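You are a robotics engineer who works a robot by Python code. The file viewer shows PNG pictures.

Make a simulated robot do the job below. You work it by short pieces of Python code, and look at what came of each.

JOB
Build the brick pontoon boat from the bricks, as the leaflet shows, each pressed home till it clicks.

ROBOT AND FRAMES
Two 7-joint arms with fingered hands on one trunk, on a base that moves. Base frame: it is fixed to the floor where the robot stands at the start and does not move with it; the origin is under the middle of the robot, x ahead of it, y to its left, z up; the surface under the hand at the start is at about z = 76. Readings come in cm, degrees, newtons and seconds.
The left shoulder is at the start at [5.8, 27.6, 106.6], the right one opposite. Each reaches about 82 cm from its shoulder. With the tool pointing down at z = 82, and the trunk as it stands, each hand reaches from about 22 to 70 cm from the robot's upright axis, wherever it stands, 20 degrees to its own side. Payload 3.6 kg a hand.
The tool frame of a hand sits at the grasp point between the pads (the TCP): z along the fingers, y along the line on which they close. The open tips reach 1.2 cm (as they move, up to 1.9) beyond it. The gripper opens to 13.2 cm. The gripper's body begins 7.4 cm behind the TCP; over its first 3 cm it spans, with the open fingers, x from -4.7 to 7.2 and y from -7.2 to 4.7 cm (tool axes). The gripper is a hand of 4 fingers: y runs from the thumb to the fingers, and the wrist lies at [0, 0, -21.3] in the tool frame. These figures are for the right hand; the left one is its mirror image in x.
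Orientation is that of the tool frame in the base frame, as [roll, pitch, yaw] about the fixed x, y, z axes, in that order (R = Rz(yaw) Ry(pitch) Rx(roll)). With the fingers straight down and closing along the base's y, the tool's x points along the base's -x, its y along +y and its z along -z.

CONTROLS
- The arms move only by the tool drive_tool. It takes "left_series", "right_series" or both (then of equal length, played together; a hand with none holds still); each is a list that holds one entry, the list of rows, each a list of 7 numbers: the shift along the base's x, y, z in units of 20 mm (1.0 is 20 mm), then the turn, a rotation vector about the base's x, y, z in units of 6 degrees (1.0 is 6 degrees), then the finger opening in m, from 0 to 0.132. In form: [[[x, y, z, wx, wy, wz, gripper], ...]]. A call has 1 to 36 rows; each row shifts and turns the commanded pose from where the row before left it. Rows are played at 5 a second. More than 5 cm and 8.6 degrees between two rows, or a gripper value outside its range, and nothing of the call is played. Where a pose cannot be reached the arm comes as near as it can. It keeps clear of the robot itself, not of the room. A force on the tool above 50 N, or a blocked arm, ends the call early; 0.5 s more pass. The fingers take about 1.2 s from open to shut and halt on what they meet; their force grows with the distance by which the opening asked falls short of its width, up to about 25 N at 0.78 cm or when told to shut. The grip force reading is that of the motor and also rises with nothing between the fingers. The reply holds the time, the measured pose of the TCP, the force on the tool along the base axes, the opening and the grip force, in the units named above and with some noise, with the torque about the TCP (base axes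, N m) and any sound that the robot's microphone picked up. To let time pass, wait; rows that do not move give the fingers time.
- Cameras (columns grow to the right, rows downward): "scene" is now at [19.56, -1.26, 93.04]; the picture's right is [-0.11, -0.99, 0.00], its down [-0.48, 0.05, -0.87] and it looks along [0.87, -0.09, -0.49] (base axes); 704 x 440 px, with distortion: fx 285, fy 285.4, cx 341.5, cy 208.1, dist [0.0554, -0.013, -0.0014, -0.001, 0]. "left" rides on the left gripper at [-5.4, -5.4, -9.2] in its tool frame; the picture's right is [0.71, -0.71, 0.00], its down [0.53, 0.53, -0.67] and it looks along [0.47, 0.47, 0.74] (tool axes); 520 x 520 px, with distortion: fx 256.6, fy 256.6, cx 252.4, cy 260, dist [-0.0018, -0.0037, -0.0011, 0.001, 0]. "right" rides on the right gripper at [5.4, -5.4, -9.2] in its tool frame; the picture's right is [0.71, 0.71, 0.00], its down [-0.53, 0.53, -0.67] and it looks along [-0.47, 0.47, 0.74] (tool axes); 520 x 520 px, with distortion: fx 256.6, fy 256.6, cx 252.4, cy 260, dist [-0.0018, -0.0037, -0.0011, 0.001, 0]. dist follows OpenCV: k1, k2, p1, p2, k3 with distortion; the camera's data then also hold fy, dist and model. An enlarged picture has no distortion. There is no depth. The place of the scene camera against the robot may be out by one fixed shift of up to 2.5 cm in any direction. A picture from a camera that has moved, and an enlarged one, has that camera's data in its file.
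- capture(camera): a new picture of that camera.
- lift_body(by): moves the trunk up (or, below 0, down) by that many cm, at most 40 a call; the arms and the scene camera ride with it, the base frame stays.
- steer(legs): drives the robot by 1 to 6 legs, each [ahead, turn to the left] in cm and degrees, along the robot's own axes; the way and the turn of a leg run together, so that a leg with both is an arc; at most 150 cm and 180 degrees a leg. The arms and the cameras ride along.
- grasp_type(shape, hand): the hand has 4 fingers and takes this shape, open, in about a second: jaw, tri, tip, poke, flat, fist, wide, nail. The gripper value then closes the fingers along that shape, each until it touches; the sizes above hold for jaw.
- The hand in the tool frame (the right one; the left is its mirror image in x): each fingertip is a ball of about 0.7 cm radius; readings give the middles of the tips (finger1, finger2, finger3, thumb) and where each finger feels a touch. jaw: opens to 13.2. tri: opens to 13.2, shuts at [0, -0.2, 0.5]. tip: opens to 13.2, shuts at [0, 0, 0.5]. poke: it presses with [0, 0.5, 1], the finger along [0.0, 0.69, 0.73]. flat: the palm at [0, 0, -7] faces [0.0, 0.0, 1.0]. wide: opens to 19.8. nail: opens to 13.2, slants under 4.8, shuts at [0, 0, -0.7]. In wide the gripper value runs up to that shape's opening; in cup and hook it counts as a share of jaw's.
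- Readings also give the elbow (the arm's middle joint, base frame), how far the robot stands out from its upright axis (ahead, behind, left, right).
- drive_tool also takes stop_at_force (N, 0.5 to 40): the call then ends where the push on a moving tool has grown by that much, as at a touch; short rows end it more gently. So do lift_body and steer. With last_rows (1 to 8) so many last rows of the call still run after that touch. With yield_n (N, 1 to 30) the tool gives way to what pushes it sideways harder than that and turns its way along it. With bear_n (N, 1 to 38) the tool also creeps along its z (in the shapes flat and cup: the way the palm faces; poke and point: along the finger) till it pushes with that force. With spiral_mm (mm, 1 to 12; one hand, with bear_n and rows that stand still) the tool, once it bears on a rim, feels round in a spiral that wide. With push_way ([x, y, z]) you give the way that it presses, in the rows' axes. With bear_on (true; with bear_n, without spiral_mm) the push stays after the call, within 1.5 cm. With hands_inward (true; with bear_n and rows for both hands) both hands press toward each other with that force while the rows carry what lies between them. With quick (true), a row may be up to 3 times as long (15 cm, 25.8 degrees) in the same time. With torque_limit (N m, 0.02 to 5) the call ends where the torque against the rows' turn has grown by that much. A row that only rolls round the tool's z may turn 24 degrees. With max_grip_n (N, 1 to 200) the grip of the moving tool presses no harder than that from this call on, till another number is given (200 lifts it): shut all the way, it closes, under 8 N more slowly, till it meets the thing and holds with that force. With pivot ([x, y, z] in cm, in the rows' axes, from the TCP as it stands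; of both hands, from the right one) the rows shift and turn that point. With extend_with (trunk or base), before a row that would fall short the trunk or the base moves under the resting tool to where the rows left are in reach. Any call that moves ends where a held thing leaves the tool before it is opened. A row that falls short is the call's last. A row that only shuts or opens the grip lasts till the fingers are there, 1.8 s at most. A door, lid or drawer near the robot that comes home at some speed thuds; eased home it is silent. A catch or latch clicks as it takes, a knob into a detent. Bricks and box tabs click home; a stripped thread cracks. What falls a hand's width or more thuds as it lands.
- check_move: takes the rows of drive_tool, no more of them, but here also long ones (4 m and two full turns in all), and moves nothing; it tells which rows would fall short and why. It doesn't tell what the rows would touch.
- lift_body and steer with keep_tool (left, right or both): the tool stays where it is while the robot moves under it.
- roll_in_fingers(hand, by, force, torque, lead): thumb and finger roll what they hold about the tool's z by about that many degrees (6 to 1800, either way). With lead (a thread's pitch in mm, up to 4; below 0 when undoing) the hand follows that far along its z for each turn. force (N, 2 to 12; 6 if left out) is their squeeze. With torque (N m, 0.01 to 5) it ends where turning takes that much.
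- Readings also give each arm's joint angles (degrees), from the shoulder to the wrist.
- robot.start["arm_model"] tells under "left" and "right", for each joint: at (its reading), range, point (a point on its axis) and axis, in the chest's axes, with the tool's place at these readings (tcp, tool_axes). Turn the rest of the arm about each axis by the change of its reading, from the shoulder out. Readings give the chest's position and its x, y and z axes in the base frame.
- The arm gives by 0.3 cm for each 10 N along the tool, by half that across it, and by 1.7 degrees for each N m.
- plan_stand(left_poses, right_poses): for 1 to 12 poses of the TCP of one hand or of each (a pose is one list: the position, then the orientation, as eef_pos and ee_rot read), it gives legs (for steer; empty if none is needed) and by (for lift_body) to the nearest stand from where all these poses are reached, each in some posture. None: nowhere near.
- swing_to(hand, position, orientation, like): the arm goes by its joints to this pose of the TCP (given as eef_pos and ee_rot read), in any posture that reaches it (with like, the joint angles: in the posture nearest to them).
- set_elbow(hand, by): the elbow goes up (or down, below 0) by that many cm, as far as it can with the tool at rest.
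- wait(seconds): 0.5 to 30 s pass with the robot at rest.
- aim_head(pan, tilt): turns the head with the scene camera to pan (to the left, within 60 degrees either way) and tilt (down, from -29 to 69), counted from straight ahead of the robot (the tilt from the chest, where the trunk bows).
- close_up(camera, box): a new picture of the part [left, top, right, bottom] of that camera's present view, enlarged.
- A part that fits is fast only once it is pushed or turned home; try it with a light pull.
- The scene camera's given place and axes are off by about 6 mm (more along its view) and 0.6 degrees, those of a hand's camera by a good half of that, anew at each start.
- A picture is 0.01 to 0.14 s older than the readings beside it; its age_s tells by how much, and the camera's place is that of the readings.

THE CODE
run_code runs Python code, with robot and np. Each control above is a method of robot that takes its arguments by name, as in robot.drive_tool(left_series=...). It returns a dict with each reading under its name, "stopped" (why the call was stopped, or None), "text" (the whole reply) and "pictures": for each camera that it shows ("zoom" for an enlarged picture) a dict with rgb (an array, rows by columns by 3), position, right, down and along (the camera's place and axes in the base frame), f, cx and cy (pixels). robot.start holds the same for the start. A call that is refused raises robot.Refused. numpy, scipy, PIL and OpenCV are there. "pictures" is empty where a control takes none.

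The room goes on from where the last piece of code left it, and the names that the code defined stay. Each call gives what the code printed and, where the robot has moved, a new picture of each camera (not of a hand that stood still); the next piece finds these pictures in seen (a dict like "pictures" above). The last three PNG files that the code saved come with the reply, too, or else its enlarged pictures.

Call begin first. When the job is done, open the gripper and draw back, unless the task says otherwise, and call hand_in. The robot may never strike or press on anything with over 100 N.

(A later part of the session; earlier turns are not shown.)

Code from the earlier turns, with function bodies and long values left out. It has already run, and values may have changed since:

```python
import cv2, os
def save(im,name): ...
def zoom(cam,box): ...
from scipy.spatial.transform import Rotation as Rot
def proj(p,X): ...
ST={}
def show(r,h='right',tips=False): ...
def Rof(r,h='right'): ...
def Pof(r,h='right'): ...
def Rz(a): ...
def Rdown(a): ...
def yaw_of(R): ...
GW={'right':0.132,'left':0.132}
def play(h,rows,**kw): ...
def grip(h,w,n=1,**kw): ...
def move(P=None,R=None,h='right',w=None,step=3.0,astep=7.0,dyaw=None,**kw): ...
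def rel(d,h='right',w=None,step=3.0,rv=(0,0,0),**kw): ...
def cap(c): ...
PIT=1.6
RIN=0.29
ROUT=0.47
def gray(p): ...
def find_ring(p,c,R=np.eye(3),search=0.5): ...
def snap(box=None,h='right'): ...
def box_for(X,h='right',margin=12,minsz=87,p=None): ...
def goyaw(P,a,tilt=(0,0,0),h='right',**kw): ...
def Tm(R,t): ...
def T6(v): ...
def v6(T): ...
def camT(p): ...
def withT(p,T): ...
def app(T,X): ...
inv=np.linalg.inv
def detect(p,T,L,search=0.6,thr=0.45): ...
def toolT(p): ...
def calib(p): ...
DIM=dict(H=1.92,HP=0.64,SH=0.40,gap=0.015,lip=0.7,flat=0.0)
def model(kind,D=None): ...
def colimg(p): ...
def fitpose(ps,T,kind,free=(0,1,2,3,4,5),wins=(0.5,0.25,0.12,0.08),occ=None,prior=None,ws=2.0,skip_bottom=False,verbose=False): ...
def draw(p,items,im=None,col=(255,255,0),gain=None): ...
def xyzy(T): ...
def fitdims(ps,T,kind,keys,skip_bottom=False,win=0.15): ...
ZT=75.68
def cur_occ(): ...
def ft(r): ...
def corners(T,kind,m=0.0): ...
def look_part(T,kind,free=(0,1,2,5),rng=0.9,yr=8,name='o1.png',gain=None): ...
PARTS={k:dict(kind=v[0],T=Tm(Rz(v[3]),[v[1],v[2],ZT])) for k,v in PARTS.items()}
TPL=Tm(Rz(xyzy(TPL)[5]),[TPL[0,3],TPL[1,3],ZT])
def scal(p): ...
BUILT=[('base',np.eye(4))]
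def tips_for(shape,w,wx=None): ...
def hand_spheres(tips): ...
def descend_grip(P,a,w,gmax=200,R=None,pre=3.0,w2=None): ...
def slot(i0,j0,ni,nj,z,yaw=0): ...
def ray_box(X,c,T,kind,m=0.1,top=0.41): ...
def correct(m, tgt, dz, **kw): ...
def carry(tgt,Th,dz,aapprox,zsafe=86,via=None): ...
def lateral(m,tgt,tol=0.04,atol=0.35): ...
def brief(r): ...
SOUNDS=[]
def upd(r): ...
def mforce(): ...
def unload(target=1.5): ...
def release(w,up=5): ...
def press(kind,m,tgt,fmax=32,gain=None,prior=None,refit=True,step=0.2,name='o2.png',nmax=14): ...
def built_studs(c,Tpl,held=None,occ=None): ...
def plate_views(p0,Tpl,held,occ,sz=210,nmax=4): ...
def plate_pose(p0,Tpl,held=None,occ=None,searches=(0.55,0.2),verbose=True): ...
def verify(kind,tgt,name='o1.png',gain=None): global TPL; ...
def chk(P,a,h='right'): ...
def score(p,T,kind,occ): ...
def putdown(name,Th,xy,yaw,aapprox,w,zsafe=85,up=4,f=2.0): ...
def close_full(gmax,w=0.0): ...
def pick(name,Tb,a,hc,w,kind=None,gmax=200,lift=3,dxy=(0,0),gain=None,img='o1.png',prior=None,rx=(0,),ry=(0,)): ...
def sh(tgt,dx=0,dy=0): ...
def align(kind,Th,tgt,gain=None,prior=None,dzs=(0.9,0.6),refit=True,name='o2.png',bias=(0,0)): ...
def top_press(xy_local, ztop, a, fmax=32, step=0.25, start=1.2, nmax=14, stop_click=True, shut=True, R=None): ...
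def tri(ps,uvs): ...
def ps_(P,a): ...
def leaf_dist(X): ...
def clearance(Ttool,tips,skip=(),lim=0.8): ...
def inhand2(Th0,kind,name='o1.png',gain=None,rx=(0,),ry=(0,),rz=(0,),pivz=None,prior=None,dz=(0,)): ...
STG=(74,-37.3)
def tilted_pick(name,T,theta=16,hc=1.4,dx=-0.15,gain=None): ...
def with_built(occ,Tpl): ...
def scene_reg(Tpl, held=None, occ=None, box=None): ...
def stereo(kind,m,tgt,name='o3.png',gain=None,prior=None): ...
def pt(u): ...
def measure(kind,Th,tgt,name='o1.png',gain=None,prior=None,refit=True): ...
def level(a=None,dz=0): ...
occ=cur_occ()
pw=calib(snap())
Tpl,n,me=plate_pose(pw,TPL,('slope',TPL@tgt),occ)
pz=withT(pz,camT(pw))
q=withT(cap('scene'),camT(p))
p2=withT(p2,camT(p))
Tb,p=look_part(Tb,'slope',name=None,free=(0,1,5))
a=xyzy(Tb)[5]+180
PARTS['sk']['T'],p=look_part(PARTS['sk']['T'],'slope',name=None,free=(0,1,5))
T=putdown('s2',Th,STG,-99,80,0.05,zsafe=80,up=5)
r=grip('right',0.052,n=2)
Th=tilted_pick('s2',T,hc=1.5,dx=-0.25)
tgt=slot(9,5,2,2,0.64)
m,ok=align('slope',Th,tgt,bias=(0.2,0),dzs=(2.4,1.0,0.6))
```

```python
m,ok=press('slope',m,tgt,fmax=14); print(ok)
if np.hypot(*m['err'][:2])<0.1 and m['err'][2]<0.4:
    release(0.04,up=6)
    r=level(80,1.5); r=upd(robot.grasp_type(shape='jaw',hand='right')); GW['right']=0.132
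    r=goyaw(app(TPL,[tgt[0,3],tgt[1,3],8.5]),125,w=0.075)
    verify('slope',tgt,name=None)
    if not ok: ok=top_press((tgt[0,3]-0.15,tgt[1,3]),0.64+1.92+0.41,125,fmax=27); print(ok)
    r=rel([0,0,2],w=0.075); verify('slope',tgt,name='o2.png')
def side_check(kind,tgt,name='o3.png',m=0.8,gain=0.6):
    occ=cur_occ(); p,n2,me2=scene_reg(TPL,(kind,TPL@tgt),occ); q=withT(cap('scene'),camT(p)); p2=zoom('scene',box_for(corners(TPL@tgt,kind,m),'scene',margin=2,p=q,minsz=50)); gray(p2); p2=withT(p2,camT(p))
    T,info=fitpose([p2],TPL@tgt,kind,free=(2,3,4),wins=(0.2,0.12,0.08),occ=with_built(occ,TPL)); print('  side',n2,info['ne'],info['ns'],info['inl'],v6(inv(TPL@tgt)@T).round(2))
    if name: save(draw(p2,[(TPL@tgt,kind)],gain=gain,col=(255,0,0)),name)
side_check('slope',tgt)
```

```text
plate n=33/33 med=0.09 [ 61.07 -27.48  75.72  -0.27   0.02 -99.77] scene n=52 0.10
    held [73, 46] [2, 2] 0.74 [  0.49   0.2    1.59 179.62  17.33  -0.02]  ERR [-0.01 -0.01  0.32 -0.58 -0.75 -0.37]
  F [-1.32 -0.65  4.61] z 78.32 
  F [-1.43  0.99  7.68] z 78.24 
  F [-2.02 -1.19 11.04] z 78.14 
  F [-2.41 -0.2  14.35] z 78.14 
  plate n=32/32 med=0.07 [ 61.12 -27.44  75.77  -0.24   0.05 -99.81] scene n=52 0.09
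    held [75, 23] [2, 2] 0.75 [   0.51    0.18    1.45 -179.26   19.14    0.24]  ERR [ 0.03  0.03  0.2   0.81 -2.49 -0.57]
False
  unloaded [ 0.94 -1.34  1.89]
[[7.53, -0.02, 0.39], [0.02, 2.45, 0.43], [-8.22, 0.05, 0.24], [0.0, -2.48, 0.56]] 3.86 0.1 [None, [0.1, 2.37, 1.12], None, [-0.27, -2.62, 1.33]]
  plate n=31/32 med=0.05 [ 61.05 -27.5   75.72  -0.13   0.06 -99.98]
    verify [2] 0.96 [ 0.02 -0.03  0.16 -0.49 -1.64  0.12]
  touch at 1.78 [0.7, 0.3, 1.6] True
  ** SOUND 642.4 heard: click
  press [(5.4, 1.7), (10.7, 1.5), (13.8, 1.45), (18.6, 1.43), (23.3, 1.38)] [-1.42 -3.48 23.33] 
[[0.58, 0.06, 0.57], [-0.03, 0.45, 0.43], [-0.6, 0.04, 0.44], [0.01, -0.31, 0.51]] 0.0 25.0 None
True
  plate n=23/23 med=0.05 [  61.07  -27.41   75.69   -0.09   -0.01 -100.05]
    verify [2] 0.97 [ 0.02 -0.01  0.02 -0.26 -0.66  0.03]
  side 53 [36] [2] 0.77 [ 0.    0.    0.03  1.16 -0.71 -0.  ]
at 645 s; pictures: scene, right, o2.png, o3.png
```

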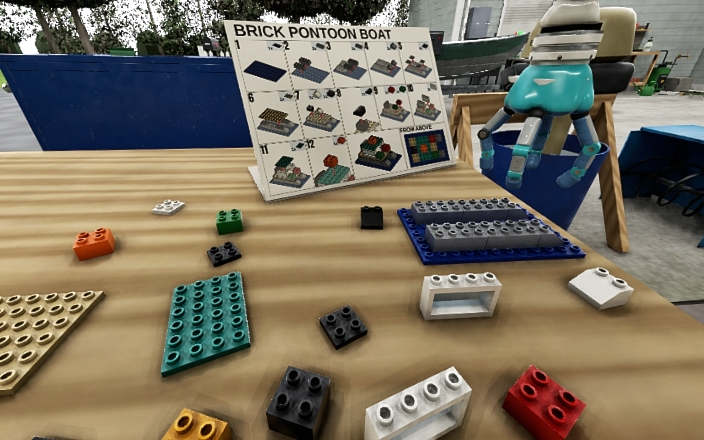

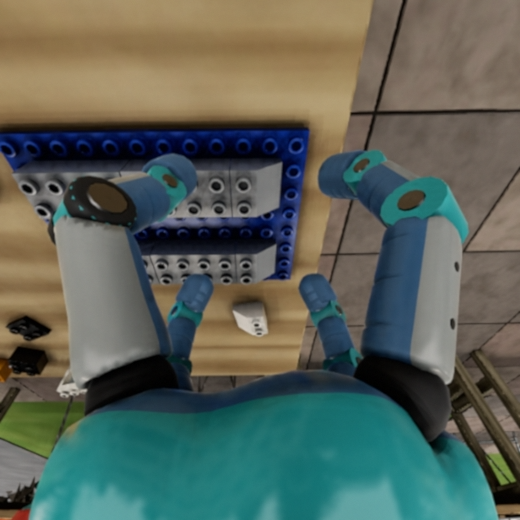

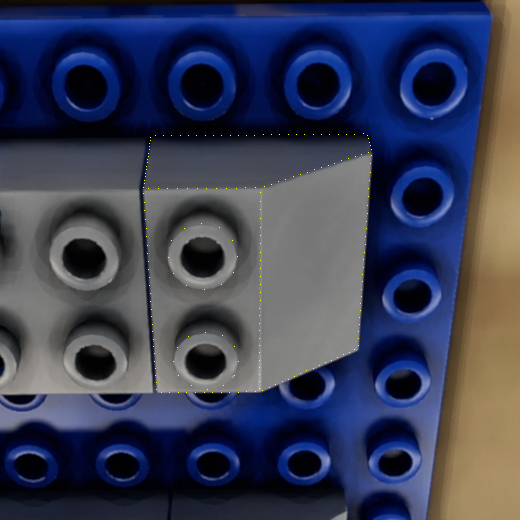

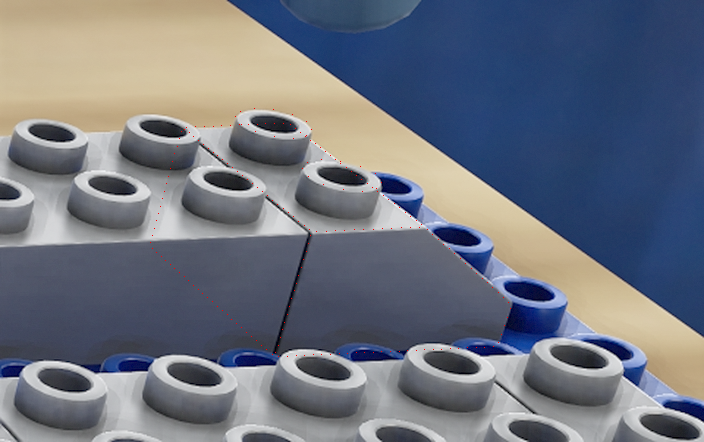

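```python
BUILT.append(('slope',tgt))
Tb=PARTS['p1']['T']; a=xyzy(Tb)[5]+90
print(clearance(Tm(Rdown(a),np.r_[Tb[:2,3],ZT+1.35]),tips_for('jaw',4.6)))
r=rel([0,0,1.5]); r=goyaw([Tb[0,3],Tb[1,3],85],a,w=0.05); r=move([Tb[0,3],Tb[1,3],81.5]); show(r,tips=True)
Tb,p=look_part(Tb,'p22',name='o1.png',gain=0.5); PARTS['p1']['T']=Tb
```

```text
{'p1': 0.69, 'table': 0.1}
R [50.34, -5.61, 81.49] [179.9, 0.1, -73.4] F [0.3, -0.2, -0.6] M [0.03, 0.0, -0.01] w 5.05 gf 0.1 stop None right joints allow a turn about the tool's z of: [80.0, -280.0]
   tips [[3.11, 0.05, 0.45], [0.01, 3.15, 0.51], [-3.2, -0.01, 0.5], [-0.02, -3.18, 0.52]] q [45.9, 56.7, -53.7, 137.8, -110.9, 98.7, 97.4]
p22 {'ne': [58], 'ns': [0], 'med': 0.021, 'inl': 0.86}
[50.1  -5.69 75.47  0.    0.   15.72]
at 649 s; pictures: scene, right, o1.png
```

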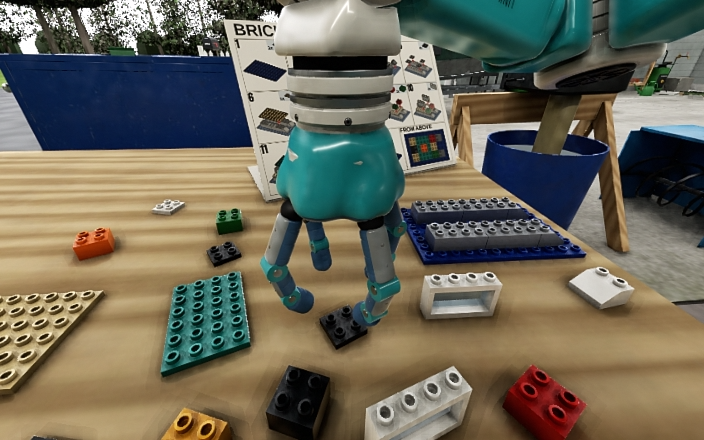

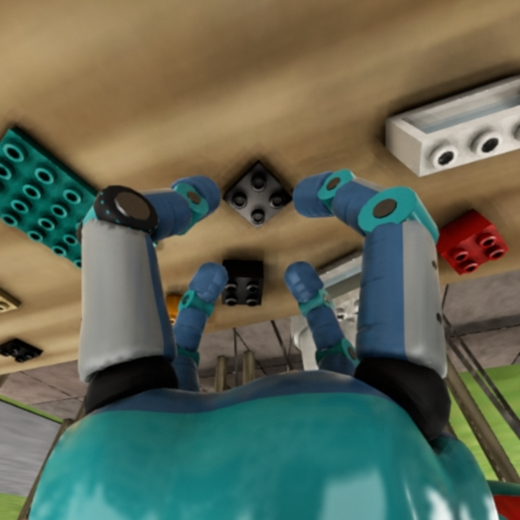

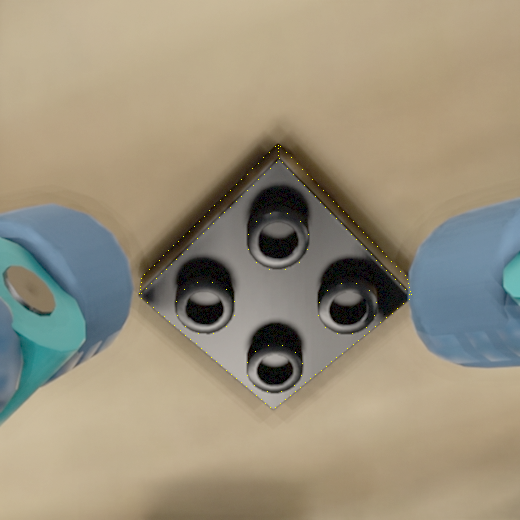

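```python
print([ (np.round(f[1:3],2).tolist(),(f[3]-s).round(2).tolist()) for s in app(Tb,model('p22')['S']) for f in [find_ring(p,s,Tb[:3,:3],0.25)] if f])
def pick_flat(name,Tb,a,w,gmax=10,bear=3,lift=3,gain=None,rx=(0,),ry=(0,),wpre=None):
    kind=PARTS[name]['kind']; P=np.r_[Tb[:2,3],ZT+1.8]
    if not descend_grip(P,a,w,pre=2): return None
    r=rel([0,0,-0.9],step=0.1,stop_at_force=2.5); print('table touch',r['right_eef_pos'],r['right_contact_force'],bool(r['stopped'])); ft(r)
    if not r['stopped']: return None
    r=play('right',[[0,0,0,0,0,0,0.0]]*10,max_grip_n=gmax,bear_n=bear); show(r); ft(r)
    for k in range(4):
        if r['right_finger_force']>gmax*0.7: break
        r=play('right',[[0,0,0,0,0,0,0.0]]*6); ft(r)
    zt=Pof(ST)[2]; Tg=Tm(Rof(ST),Pof(ST)); Tb=Tb.copy(); Tb[2,3]=ZT; Th0=inv(Tg)@Tb; Th0[:2,3]*=0.3; Th0[2,3]=1.3
    r=rel([0,0,lift],step=0.6); ft(r); r=upd(robot.wait(seconds=1.0))
    if r['right_grip_width']<1.5: print('LOST'); return None
    PARTS[name]['used']=True
    return inhand2(Th0,kind,gain=gain,rx=rx,ry=ry)
a=xyzy(Tb)[5]+90
Th=pick_flat('p1',Tb,a,0.046,gain=0.5)
```

```text
[([1.38, 0.28], [-0.03, 0.0, 0.0]), ([1.63, 0.29], [-0.17, 0.12, 0.0]), ([1.33, 0.31], [-0.01, 0.0, 0.0]), ([1.44, 0.26], [-0.03, 0.04, 0.0])]
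R [50.12, -5.63, 77.57] [-179.6, -0.2, -74.3] F [0.4, 0.2, -0.7] M [0.02, -0.03, 0.01] w 4.59 gf 0.0 stop None right joints allow a turn about the tool's z of: [90.0, -280.0]
table touch [50.08, -5.63, 77.29] [0.2, -0.2, 1.6] True
[[3.04, 0.0, 0.52], [-0.01, 2.93, 0.49], [-2.92, 0.05, 0.51], [0.07, -2.93, 0.54]] 4.63 0.1 [[2.87, 0.32, 1.29], [0.01, 2.91, 1.33], [-2.89, 0.15, 1.29], None]
R [50.07, -5.76, 77.51] [-179.6, -0.1, -74.2] F [-1.0, -0.9, 1.8] M [0.03, 0.05, 0.01] w 2.71 gf 10.2 stop None left_mean force: [0.09, 0.09, 0.06] | right_mean force: [-0.59, 0.05, 4.0] | right_touch: [[1.51, 0.19, 0.97], [-0.35, 1.55, 1.05], [-1.61, -0.13, 0.96], [-0.01, -1.5, 1.02]] | right joints allow a turn about the tool's z of: [90.0, -280.0]
[[1.69, -0.03, 0.42], [0.05, 1.82, 0.4], [-1.69, 0.0, 0.45], [-0.04, -1.52, 0.31]] 2.71 10.2 [[1.51, 0.19, 0.97], [-0.35, 1.55, 1.05], [-1.61, -0.13, 0.96], [-0.01, -1.5, 1.02]]
[[1.69, -0.03, 0.42], [0.05, 1.82, 0.4], [-1.69, 0.0, 0.45], [-0.04, -1.52, 0.31]] 2.71 10.1 [[1.62, 0.25, 0.99], [-0.29, 1.57, 1.15], [-1.58, 0.0, 1.0], [-0.09, -1.56, 0.99]]
in hand 16.5 [0] 0.96 [  0.18  -0.27   1.27 179.73  -3.89 -90.13] change [ 0.27 -0.19  0.03 -0.37  3.49  0.22]
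at 661 s; pictures: scene, right, o1.png
```

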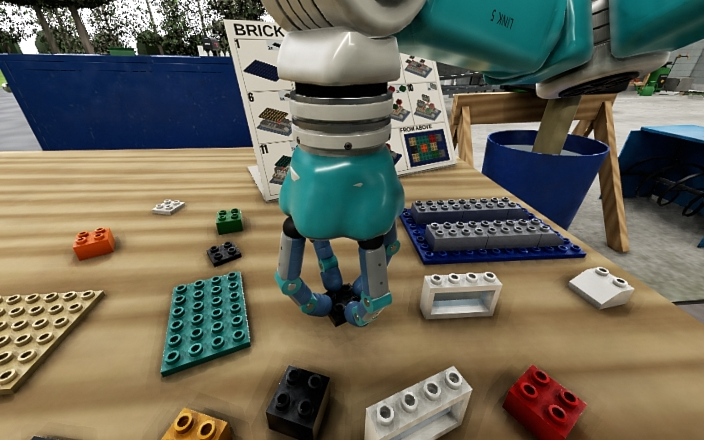

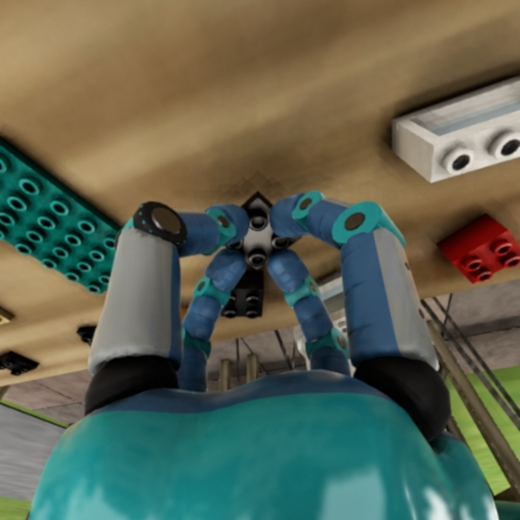

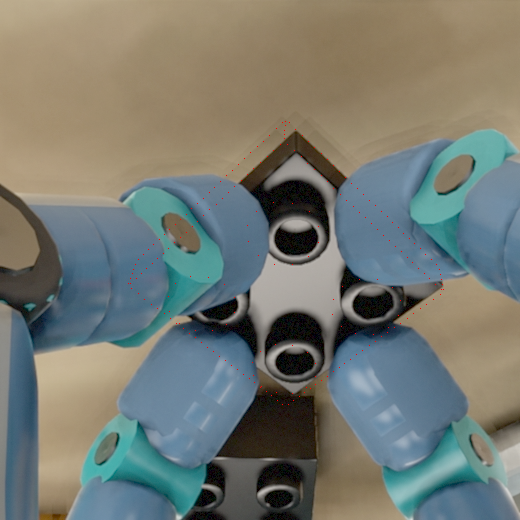

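```python
CIRC=False; THR=0.45
_model=model
def model(kind,D=None):
    M=_model(kind,D)
    if CIRC and kind in('p22','b22','slope'):
        up=np.array([0,0,1.]); M['NE0']=len(M['E'])
        for s in M['S']:
            for rr,n in((RIN,8),(ROUT,12)):
                for k in range(n):
                    an=2*np.pi*k/n; c=s+rr*np.array([np.cos(an),np.sin(an),0]); t=np.array([-np.sin(an),np.cos(an),0])*0.02
                    M['E'].append((c-t,c+t,up,up))
    return M
def edge_pts(M,ds=0.2,E0=None):
    X=[];Dn=[];N1=[];N2=[]
    if M['kind'] in('p22','b22','slope') and ds==0.2: ds=0.12
    for k,(A,B,n1,n2) in enumerate(M['E']):
        L=np.linalg.norm(B-A); L0=L if E0 is None else np.linalg.norm(E0[k][1]-E0[k][0]); n=max(2,int(L0/ds)) if L0>0.1 else 1
        for t in (np.arange(n)+0.5)/n:
            X.append(A+(B-A)*t);Dn.append((B-A)/L);N1.append(n1);N2.append(n2)
    return map(np.array,(X,Dn,N1,N2))
def edge_obs(p,T,M,win,minv=0.08,ming=0.12,occ=None,skip_bottom=False):
    X,Dn,N1,N2=edge_pts(M); c=app(inv(T),np.array(p['position'])); v=c-X; dist=np.linalg.norm(v,axis=1); v/=dist[:,None]
    d1=(N1*v).sum(1); d2=(N2*v).sum(1); circ=X[:,2]>M['h']+0.2
    vis=np.maximum(d1,d2)>minv
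    for s in M['S']:
        for dz in (0,DIM['SH']/2,DIM['SH']):
            q=s-[0,0,dz]; t=(q[2]-X[:,2])/np.where(np.abs(v[:,2])<1e-6,1e-6,v[:,2]); hit=X+v*t[:,None]
            vis&=circ|~((t>-1e-6)&(np.linalg.norm(hit[:,:2]-q[:2],axis=1)<ROUT+0.08))
    if skip_bottom: vis&=X[:,2]>0.05
    if win>0.16: vis&=~circ
    Xw=app(T,X); uv=proj(p,Xw); tn=proj(p,app(T,X+0.01*Dn))-uv; ln=np.linalg.norm(tn,axis=1); tn/=np.maximum(ln,1e-9)[:,None]; nr=np.c_[-tn[:,1],tn[:,0]]
    H,W=p['rgb'].shape[:2]; vis&=(uv[:,0]>4)&(uv[:,0]<W-5)&(uv[:,1]>4)&(uv[:,1]<H-5)
    if occ is not None: vis&=~occ(Xw,np.array(p['position']))
    idx=np.where(vis)[0]
    if len(idx)==0: return idx,np.zeros((0,2)),np.zeros((0,2)),np.zeros(0)
    wp=max(3,int(win*p['f']/np.median(dist))); s=np.arange(-wp-1,wp+2)
    prof=0
    for o in(-2,-1,0,1,2):
        q=(uv[idx,None]+s[None,:,None]*nr[idx,None]+o*tn[idx,None]).astype(np.float32)
        prof=prof+cv2.remap(colimg(p),q[...,0],q[...,1],cv2.INTER_LINEAR,borderMode=cv2.BORDER_REPLICATE)/5
    G=np.linalg.norm(prof[:,2:]-prof[:,:-2],axis=2)/2; ss=s[1:-1]
    Gw=G*np.exp(-0.5*(ss[None]/(wp*np.where(circ[idx],0.45,0.8)[:,None]))**2); loc=np.zeros_like(G,bool); loc[:,1:-1]=(G[:,1:-1]>=G[:,:-2])&(G[:,1:-1]>=G[:,2:])
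    k=np.argmax(Gw*loc,1); ar=np.arange(len(k)); ok=loc[ar,k]&(G[ar,k]>ming); k=np.clip(k,1,len(ss)-2)
    den=G[ar,k-1]-2*G[ar,k]+G[ar,k+1]; off=ss[k]+np.clip(0.5*(G[ar,k-1]-G[ar,k+1])/np.where(np.abs(den)<1e-9,-1e-9,den),-1,1)
    return idx[ok],(uv[idx]+off[:,None]*nr[idx])[ok],nr[idx][ok],np.clip(G[ar,k][ok]/0.6,0.3,1)
def stud_obs(p,T,M,search,occ=None,thr=None):
    idx,uv=detect(p,T,M['S'],search,THR if thr is None else thr)
    if occ is not None and len(idx):
        ok=~occ(app(T,M['S'][idx]),np.array(p['position']),0.15); idx,uv=idx[ok],uv[ok]
    return idx,uv
CIRC=True; THR=0.22
Thn=Tm(Rot.from_euler('xyz',[180,0,-90],degrees=True).as_matrix(),[0,0.1,1.62])
Th=inhand2(Thn,'p22',gain=0.5,rx=(-4,0,4),ry=(-4,0,4)); ft(ST['last'])
```

```text
in hand 64.4 [2] 0.88 [ -0.02   0.1    1.89 179.25  -0.1  -89.68] change [-0.    0.02 -0.27 -0.75  0.11 -0.32]
[[1.69, -0.03, 0.42], [0.05, 1.82, 0.4], [-1.69, 0.0, 0.45], [-0.04, -1.52, 0.31]] 2.71 9.9 [[1.68, 0.22, 1.03], [-0.27, 1.59, 1.13], [-1.61, 0.03, 0.99], [-0.14, -1.51, 1.03]]
at 661 s; pictures: scene, o1.png
```

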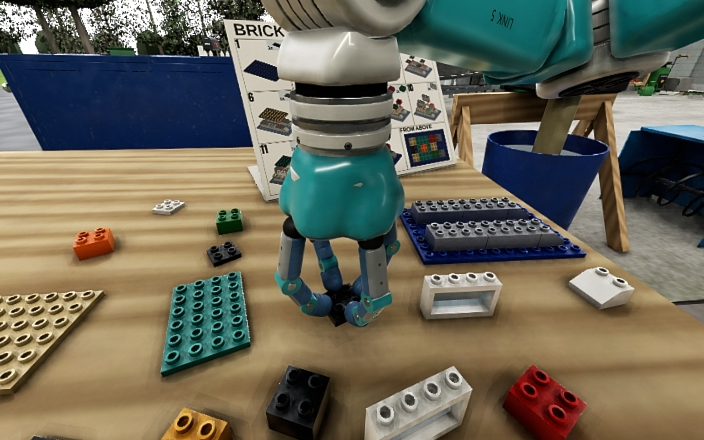

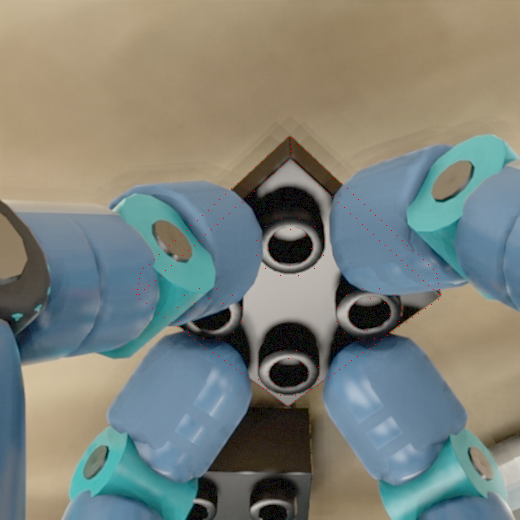

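```python
tgt=slot(1,1,2,2,2.56)
def sym(Th,tgt,a,kind):
    # turn the part's frame by quarter turns so that the hand ends near yaw a
    best=None
    for k in ((0,90,180,270) if kind in('p22','b22') else (0,180) if kind!='slope' else (0,)):
        T=Th@Tm(Rz(k),[0,0,0]); y=yaw_of((TPL@tgt@inv(T))[:3,:3]); d=abs((y-a+180)%360-180)
        if best is None or d<best[0]: best=(d,T)
    return best[1]
Th=sym(Th,tgt,80,'p22')
r=rel([0,0,1.5],step=1); r=goyaw([58,-9,82],90,step=1.5); ft(r)
carry(tgt,Th,1.6,80,zsafe=82); ft(ST['last'])
m,ok=align('p22',Th,tgt,gain=0.5); print(ok)
```

```text
[[1.69, -0.03, 0.42], [0.05, 1.82, 0.4], [-1.69, 0.0, 0.45], [-0.04, -1.52, 0.31]] 2.71 9.9 [[1.56, 0.21, 1.13], [-0.31, 1.54, 1.13], [-1.62, -0.02, 1.08], [-0.16, -1.5, 0.98]]
yaw 80.27167951702472
R [59.07, -20.61, 81.74] [-179.5, 0.7, -99.6] F [-0.4, -0.2, 0.1] M [0.0, -0.02, 0.01] w 2.67 gf 10.1 stop None right_touch: [[1.68, 0.27, 1.03], [-0.24, 1.59, 0.96], [-1.61, 0.14, 1.08], [-0.28, -1.46, 0.96]] | right joints allow a turn about the tool's z of: [80.0, -260.0]
[[1.69, -0.03, 0.42], [-0.02, 1.7, 0.27], [-1.69, 0.0, 0.45], [-0.04, -1.52, 0.31]] 2.67 10.1 [[1.68, 0.27, 1.03], [-0.24, 1.59, 0.96], [-1.61, 0.14, 1.08], [-0.28, -1.46, 0.96]]
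  plate n=39/39 med=0.14 [ 60.94 -27.54  75.67   0.32   0.09 -99.96] scene n=39 0.12
    held [70, 94] [2, 1] 0.8 [ -0.01   0.09   1.89 178.5   -0.52   0.77]  ERR [-0.13  0.11  1.63 -1.32  1.14 -0.39]
  plate n=37/38 med=0.19 [  60.83  -27.52   75.63    0.18   -0.02 -100.  ] scene n=37 0.10
    held [66, 87] [2, 1] 0.8 [  0.01   0.08   1.87 178.36   1.38   0.62]  ERR [-0.04 -0.1   0.97 -0.32 -1.74 -0.36]
  plate n=37/38 med=0.20 [ 61.03 -27.56  75.66   0.4    0.22 -99.91] scene n=34 0.12
    held [67, 87] [2, 1] 0.79 [  0.01   0.09   1.88 178.21   1.27   0.22]  ERR [ 0.11 -0.04  0.54 -0.4  -0.18  0.56]
  plate n=37/38 med=0.19 [  61.03  -27.61   75.71    0.27    0.08 -100.03] scene n=36 0.10
    held [67, 87] [2, 1] 0.86 [  0.01   0.08   1.87 178.79   0.93   0.46]  ERR [-0.05  0.05  0.59  0.7   0.61 -0.18]
True
at 669 s; pictures: scene, right, o2.png
```

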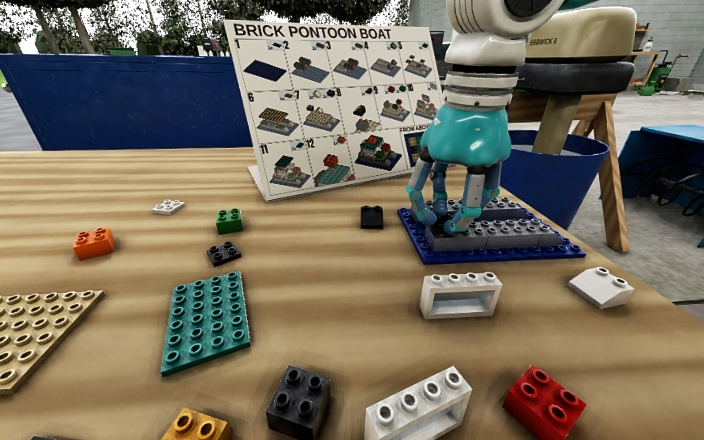

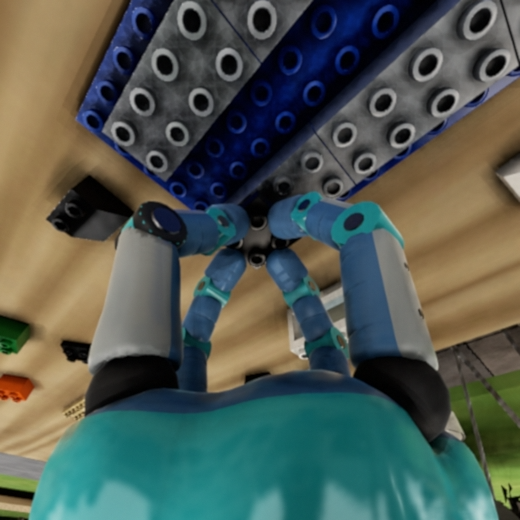

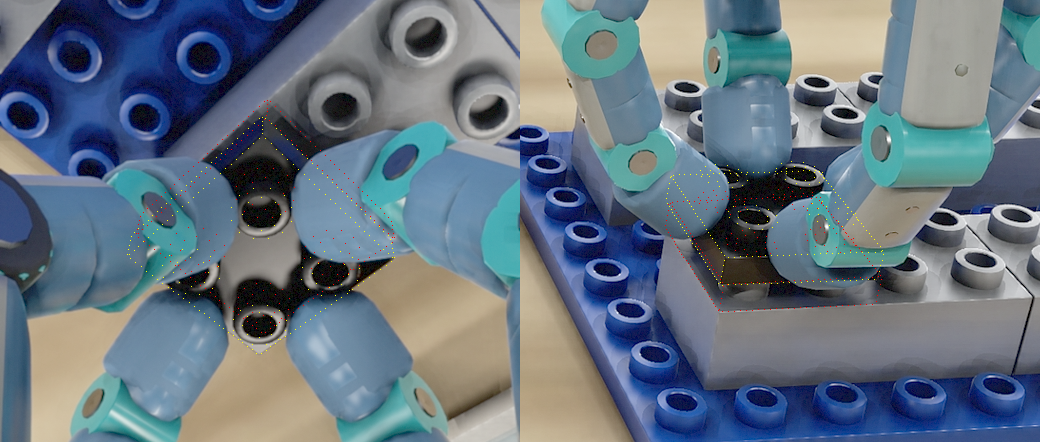

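```python
m,ok=press('p22',m,tgt,fmax=20,gain=0.5); print(ok); ft(ST['last'])
```

```text
plate n=37/38 med=0.18 [  61.03  -27.6    75.7     0.3     0.05 -100.01] scene n=36 0.13
    held [68, 86] [2, 1] 0.84 [  0.     0.07   1.86 179.03   0.74   0.33]  ERR [ 0.03  0.12  0.46  0.92  0.82 -0.06]
OFF at touch
False
[[1.68, 0.01, 0.39], [-0.02, 1.7, 0.27], [-1.69, 0.0, 0.45], [-0.04, -1.52, 0.31]] 2.67 10.0 [[1.62, -0.2, 0.97], [-0.19, 1.65, 1.02], [-1.57, 0.1, 1.06], [-0.24, -1.47, 1.01]]
at 671 s; pictures: scene, o2.png
```

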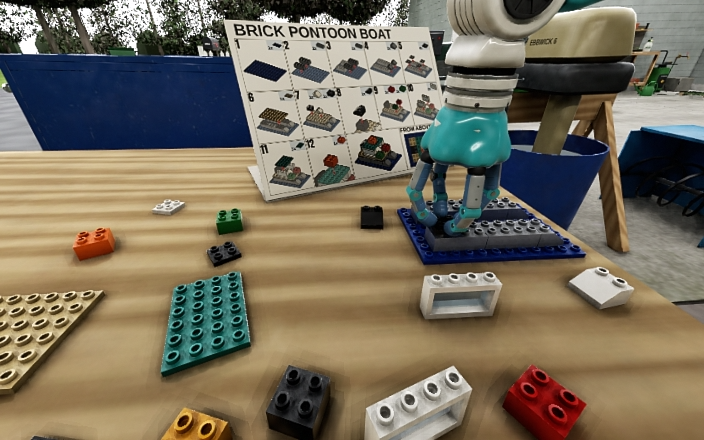

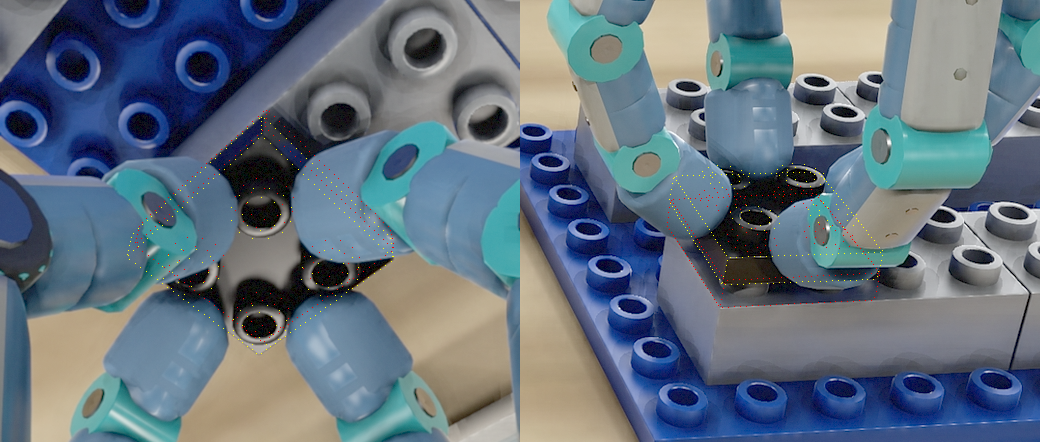

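```python
def touch_down(kind,m,tgt,gain=None,prior=None,refit=True,name='o2.png',tol=0.075,tries=5):
    for k in range(tries):
        e=m['err']
        if k>0 or e[2]<0.5:
            d=m['Tpl'][:3,:3]@np.array([-e[0],-e[1],0.0])
            r=rel(d*0.8+[0,0,0.2],rv=(0,0,-e[5]*0.7 if abs(e[5])>0.7 else 0))
            r=rel([0,0,-0.7],step=0.1,stop_at_force=3.5)
        else: r=rel([0,0,-(e[2]+0.1)],step=0.1,stop_at_force=3.5)
        m=measure(kind,m['Th'],tgt,name=name,gain=gain,prior=prior,refit=refit); print('    F',r['right_contact_force'],bool(r['stopped']))
        if np.hypot(*m['err'][:2])<tol and abs(m['err'][5])<1.5: return m,True
    return m,False
def press(kind,m,tgt,fmax=32,gain=None,prior=None,refit=True,step=0.2,name='o2.png',nmax=14,tol=0.075):
    n0=len(SOUNDS); w=GW['right']
    m,ok=touch_down(kind,m,tgt,gain,prior,refit,name,tol)
    if not ok: print('OFF at touch'); return m,False
    F=np.zeros(3); log=[]
    for k in range(nmax):
        if len(SOUNDS)>n0: break
        r=play('right',[[F[0]/150/2,F[1]/150/2,-step/2,0,0,0,w]]+[[0,0,0,0,0,0,w]]*3); F=np.array(r.get('right_mean force',r['right_contact_force']))
        log.append((round(float(F[2]),1),r['right_eef_pos'][2]))
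        if r['stopped'] or F[2]>fmax: break
    print('  press',log,F,ST['last']['stopped'] or '')
    m=measure(kind,m['Th'],tgt,name=name,gain=gain,prior=prior,refit=refit)
    return m,len(SOUNDS)>n0
m,ok=press('p22',m,tgt,fmax=20,gain=0.5); print(ok); ft(ST['last'])
```

```text
plate n=37/38 med=0.22 [  61.03  -27.63   75.74    0.17   -0.03 -100.06] scene n=35 0.12
    held [67, 90] [2, 1] 0.87 [  0.     0.08   1.87 178.85   0.71   0.29]  ERR [-0.02 -0.    0.35  0.77  0.73  0.04]
    F [-1.2, -0.7, 2.5] True
  ** SOUND 677.2 heard: click
  press [(6.4, 80.48), (9.4, 80.38), (9.0, 80.2), (12.9, 80.15)] [ 0.5  -2.65 12.93] 
  plate n=36/38 med=0.19 [  61.02  -27.6    75.69    0.33    0.05 -100.18] scene n=35 0.13
    held [60, 87] [2, 0] 0.8 [  0.01   0.08   1.85 178.55   1.52   0.28]  ERR [-0.02 -0.    0.03  0.71 -0.16  0.04]
True
[[1.68, 0.01, 0.39], [-0.02, 1.7, 0.27], [-1.69, 0.0, 0.45], [-0.04, -1.52, 0.31]] 2.7 10.6 [[1.66, -0.08, 0.95], [-0.14, 1.55, 0.92], [-1.65, 0.09, 1.1], [-0.07, -1.39, 1.02]]
at 678 s; pictures: scene, right, o2.png
```

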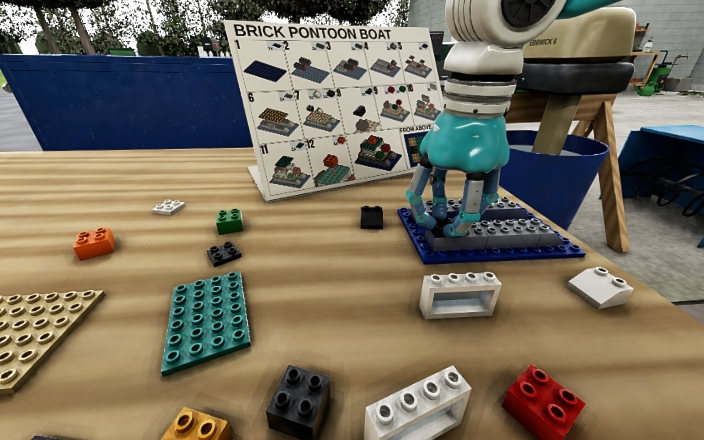

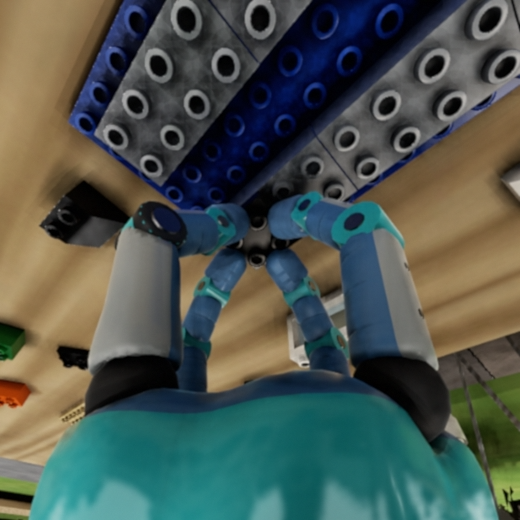

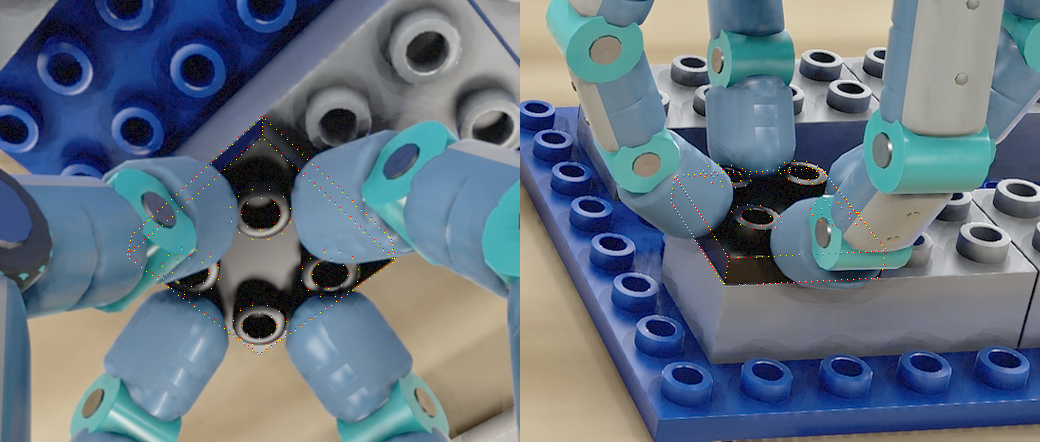

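```python
release(0.044,up=4.5); side_check('p22',tgt,name='o3.png'); BUILT.append(('p22',tgt))
def fetch_flat(name,a0,w=0.046,gain=0.5):
    Tb=PARTS[name]['T']; y=xyzy(Tb)[5]; a=y+90*round((a0-y)/90)
    c=clearance(Tm(Rdown(a),np.r_[Tb[:2,3],ZT+1.5]),tips_for('jaw',w*100),skip=[name]); print(name,'yaw',a,c)
    if min([v for k,v in c.items() if k!='table']+[9])<0.15: return None
    if Pof(ST)[2]<85: rel([0,0,85-Pof(ST)[2]])
    r=goyaw([Tb[0,3],Tb[1,3],85],a,w=0.055); r=move([Tb[0,3],Tb[1,3],81.5],Rdown(a),stop_at_force=5)
    Tb,p=look_part(Tb,'p22',name=None,free=(0,1,2,5)); PARTS[name]['T']=Tb; y=xyzy(Tb)[5]; a=y+90*round((a-y)/90)
    return pick_flat(name,Tb,a,w,gain=gain)
def pick_flat(name,Tb,a,w,gmax=10,bear=3,lift=3,gain=None,rx=(-3,0,3),ry=(-3,0,3),z0=1.85):
    kind=PARTS[name]['kind']; P=np.r_[Tb[:2,3],ZT+2.1]
    if not descend_grip(P,a,w,pre=2): return None
    r=rel([0,0,-1.2],step=0.1,stop_at_force=2.5); print('table touch',r['right_eef_pos'],r['right_contact_force'],bool(r['stopped']))
    if not r['stopped']: return None
    r=play('right',[[0,0,0,0,0,0,0.0]]*10,max_grip_n=gmax,bear_n=bear); ft(r)
    for k in range(4):
        if r['right_finger_force']>gmax*0.7: break
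        r=play('right',[[0,0,0,0,0,0,0.0]]*6); ft(r)
    Tg=Tm(Rof(ST),Pof(ST)); Tb=Tb.copy(); Th0=inv(Tg)@Tb; Th0[:2,3]*=0.3; Th0[2,3]=z0
    r=rel([0,0,lift],step=0.6); r=upd(robot.wait(seconds=1.0)); ft(r)
    if r['right_grip_width']<1.5: print('LOST'); return None
    PARTS[name]['used']=True
    return inhand2(Th0,kind,gain=gain,rx=rx,ry=ry)
Th=fetch_flat('p2',140)
if Th is not None:
    tgt=slot(1,5,2,2,2.56); Th=sym(Th,tgt,80,'p22')
    r=rel([0,0,2],step=1); r=goyaw([63,-8,82.5],90,step=1.5)
    carry(tgt,Th,1.6,80,zsafe=82.5); ft(ST['last'])
    m,ok=align('p22',Th,tgt,gain=0.5); print(ok)
```

```text
unloaded [-0.14  0.82  1.72]
[[2.86, 0.04, 0.5], [0.02, 2.93, 0.67], [-2.96, 0.0, 0.51], [0.0, -2.93, 0.52]] 4.38 0.2 [[2.91, -0.38, 1.16], None, None, None]
  side 46 [223] [4] 0.98 [ 0.   -0.    0.01  0.3   0.65 -0.  ]
p2 yaw 112.96000000000001 {'teal': 0.76, 'green': 0.54, 'table': 0.25}
p22 {'ne': [178], 'ns': [4], 'med': 0.055, 'inl': 0.84}
[63.94  5.94 75.55  0.    0.   22.38]
R [63.83, 5.96, 77.96] [179.6, -0.1, -67.6] F [0.7, -0.1, 0.5] M [0.01, -0.03, 0.0] w 4.58 gf 0.1 stop None right joints allow a turn about the tool's z of: [120.0, -240.0]
table touch [63.89, 5.79, 77.23] [-0.2, -0.6, 2.9] True
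[[1.61, -0.02, 0.37], [0.0, 1.72, 0.37], [-1.87, 0.01, 0.46], [0.03, -1.45, 0.27]] 2.63 10.3 [[1.58, -0.03, 1.13], [-0.05, 1.42, 1.11], [-1.56, -0.01, 0.98], [0.27, -1.61, 1.05]]
[[1.61, -0.02, 0.37], [0.0, 1.72, 0.37], [-1.69, -0.02, 0.44], [0.03, -1.45, 0.27]] 2.62 10.3 [[1.57, -0.01, 1.08], [-0.02, 1.47, 1.11], [-1.54, -0.12, 1.08], [0.0, -1.6, 1.09]]
in hand 62.1 [2] 0.89 [ -0.04  -0.01   1.91 179.49   0.32 -89.58] change [-0.01  0.02 -0.06 -0.71 -0.02 -0.3 ]
yaw 80.37485187206674
R [65.33, -21.65, 81.64] [180.0, 0.5, -99.8] F [0.4, -0.8, -0.1] M [0.0, 0.0, -0.01] w 2.26 gf 10.3 stop None right_touch: [[1.35, -0.18, 1.04], [-0.36, 1.42, 1.02], [-1.3, 0.15, 0.85], [0.11, -1.27, 0.85]] | right joints allow a turn about the tool's z of: [90.0, -250.0]
[[1.55, 0.0, 0.37], [-0.04, 1.34, 0.28], [-1.42, -0.04, 0.32], [0.01, -1.2, 0.32]] 2.26 10.3 [[1.35, -0.18, 1.04], [-0.36, 1.42, 1.02], [-1.3, 0.15, 0.85], [0.11, -1.27, 0.85]]
  plate n=28/31 med=0.11 [ 61.2  -27.24  75.63  -0.07   0.02 -99.36] scene n=39 0.12
    held [56, 95] [0, 0] 0.87 [ -0.14  -0.15   1.89 179.16   0.82   1.33]  ERR [ 0.04  0.13  1.58 -0.79 -0.32 -1.78]
  plate n=26/28 med=0.14 [ 61.17 -27.17  75.7   -0.07  -0.01 -99.39] scene n=37 0.11
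    held [53, 106] [0, 0] 0.85 [ -0.15  -0.15   1.9  179.65   0.36   1.15]  ERR [-0.01 -0.08  0.95  0.2   0.56  0.24]
  plate n=25/25 med=0.15 [ 61.22 -27.18  75.68  -0.2    0.03 -99.39] scene n=37 0.11
    held [51, 106] [0, 0] 0.84 [  -0.15   -0.22    1.89 -178.91   -0.13    0.45]  ERR [0.1  0.14 0.54 1.58 0.52 0.94]
  plate n=26/26 med=0.13 [ 61.12 -27.32  75.74  -0.04  -0.12 -99.39] scene n=49 0.10
    held [55, 84] [0, 0] 0.78 [ -0.14  -0.13   1.88 179.65  -0.68  -0.07]  ERR [ 0.06 -0.11  0.57 -1.31  0.6   0.65]
  plate n=25/27 med=0.12 [ 61.19 -27.3   75.72   0.04  -0.06 -99.3 ] scene n=38 0.11
    held [51, 103] [0, 0] 0.86 [  -0.17   -0.14    1.89 -179.87   -0.87    0.9 ]  ERR [-0.07 -0.    0.69  0.1   0.23 -1.3 ]
  plate n=26/26 med=0.16 [ 61.19 -27.22  75.74  -0.09  -0.   -99.4 ] scene n=37 0.12
    held [52, 104] [0, 0] 0.81 [  -0.15   -0.25    1.91 -178.38   -0.99    0.17]  ERR [0.09 0.13 0.51 1.51 0.21 0.93]
  plate n=26/28 med=0.11 [ 61.19 -27.19  75.68   0.    -0.05 -99.41] scene n=37 0.11
    held [52, 108] [0, 0] 0.9 [ -0.15  -0.14   1.89 179.51   0.36   1.04]  ERR [ 0.01 -0.14  0.77 -1.68 -1.51 -0.95]
False
at 713 s; pictures: scene, right, o3.png, o1.png, o2.png
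```

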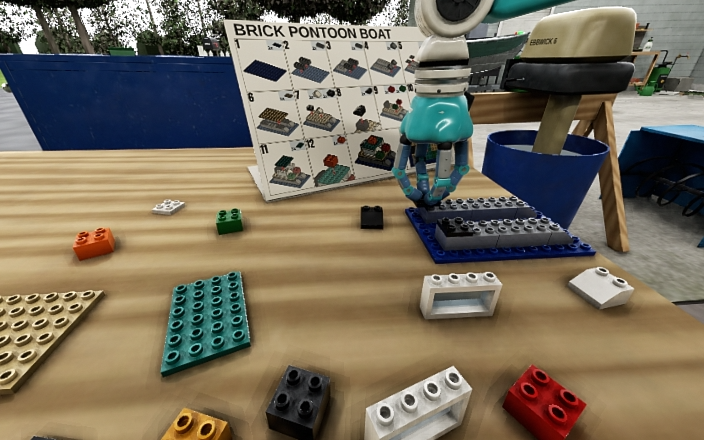

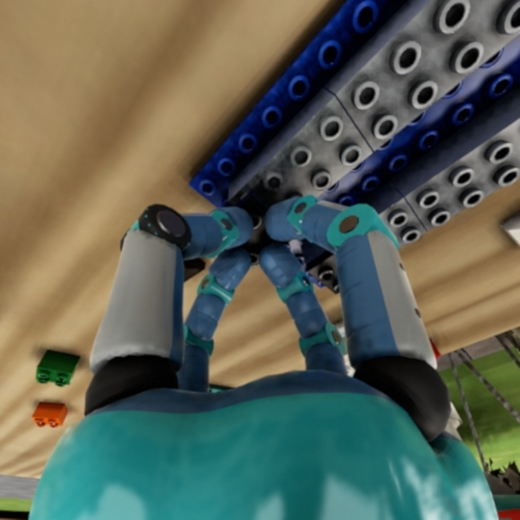

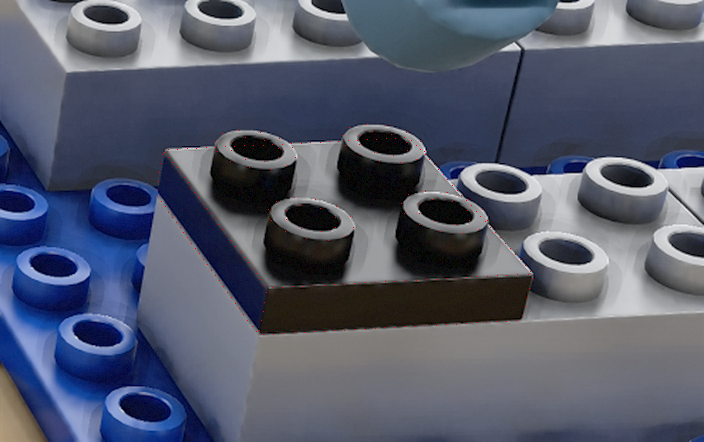

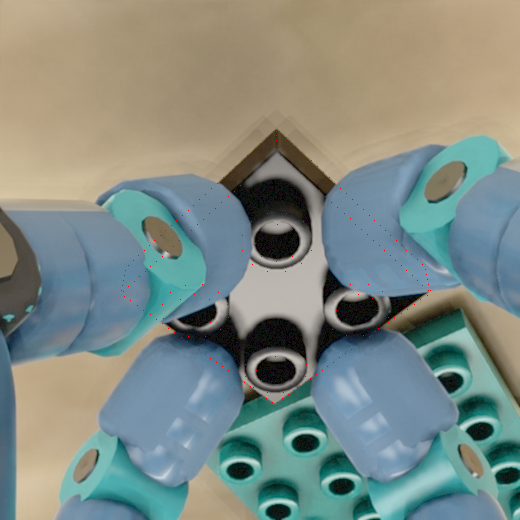

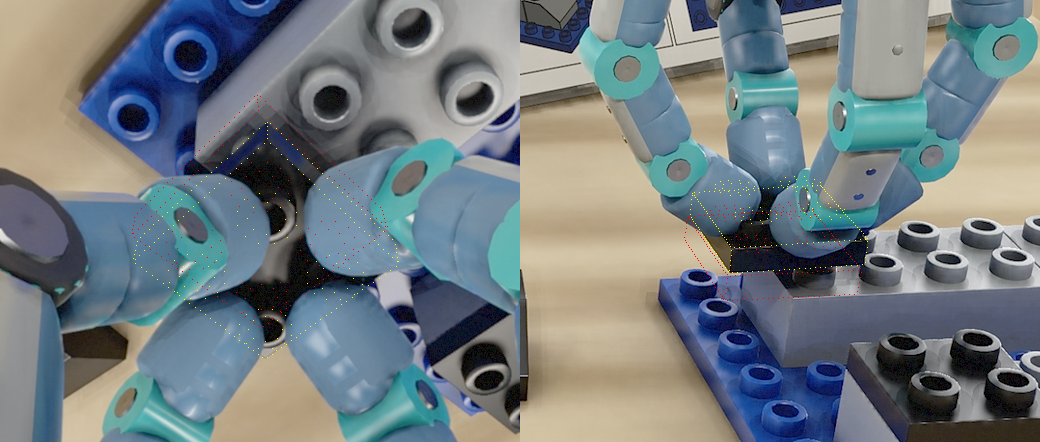

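```python
def outline_score(p,Tpl,occ):
    tot=0;n=0
    for k,T in BUILT:
        M=_model(k); X=next(edge_pts(M)); o=with_built(occ,Tpl) if occ else None
        ei,eu,en,ew=edge_obs(p,Tpl@T,M,0.12,occ=o,ming=0.3)
        if len(ei):
            sc=np.linalg.norm(Tpl[:3,3]-p['position'])/p['f']*100
            e=((proj(p,app(Tpl@T,X[ei]))-eu)*en).sum(1)*sc; tot+=(np.exp(-(e/4)**2)*ew).sum()
    return tot
def reloc(held=None,name=None):
    # find the model in the hand camera; test the neighbouring stud offsets against its outline
    global TPL
    occ=cur_occ(); pw=calib(snap()); hd=None if held is None else (held[0],toolT(pw)@held[1])
    Tpl,n,me=plate_pose(pw,TPL,hd,occ,searches=(0.75,0.2)); sc={}
    for i in(-1,0,1):
        for j in(-1,0,1): sc[(i,j)]=outline_score(pw,Tpl@T6(np.array([i*PIT,j*PIT,0,0,0,0.])),occ)
    o=sorted(sc,key=sc.get,reverse=True); print('  outline',[(k,round(float(sc[k]))) for k in o[:3]])
    Tpl=Tpl@T6(np.array([o[0][0]*PIT,o[0][1]*PIT,0,0,0,0.]))
    TPL=Tm(Rz(xyzy(Tpl)[5]),[Tpl[0,3],Tpl[1,3],ZT])
    if name: save(draw(pw,[(Tpl@T,k) for k,T in BUILT]),name)
    return o[0]
Th=m['Th']; r=rel([0,0,0.8]); ft(r)
TPL=Tm(Rz(-99.4),[61.19,-27.2,ZT]); reloc(('p22',Th),'o1.png'); print(xyzy(TPL))
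carry(tgt,Th,1.4,80,zsafe=80)
m=measure('p22',Th,tgt,gain=0.5,name='o2.png',prior=[0.3,0.3,0.2,1,1,1])
```

```text
[[1.55, 0.0, 0.37], [0.04, 1.12, 0.21], [-1.42, -0.04, 0.32], [-0.06, -1.35, 0.38]] 2.24 7.3 [[1.46, -0.18, 1.03], [0.21, 1.0, 0.87], [-1.29, 0.21, 1.0], [0.05, -1.29, 0.94]]
  plate n=31/33 med=0.14 [ 61.13 -27.29  75.74   0.01  -0.11 -99.3 ]  outline [((1, 0), 141), ((-1, 0), 140), ((0, 0), 125)]
[ 60.87 -28.87  75.68   0.     0.   -99.3 ]
yaw 81.74538478057465
R [64.89, -23.32, 81.4] [-179.3, 0.4, -97.9] F [0.4, 0.1, 0.3] M [0.0, 0.01, 0.0] w 2.24 gf 7.2 stop None right_touch: [[1.39, -0.23, 0.99], [0.19, 1.06, 0.87], [-1.32, 0.18, 0.85], [0.13, -1.32, 0.9]] | right joints allow a turn about the tool's z of: [90.0, -250.0]
  plate n=29/29 med=0.11 [ 60.98 -28.75  75.53  -0.15   0.06 -99.35] scene n=50 0.10
    held [54, 100] [0, 0] 0.84 [ -0.16  -0.15   1.89 179.9    0.26   1.33]  ERR [ 0.22 -0.04  1.41  0.64  0.09  0.11]
at 716 s; pictures: scene, right, o1.png, o2.png
```

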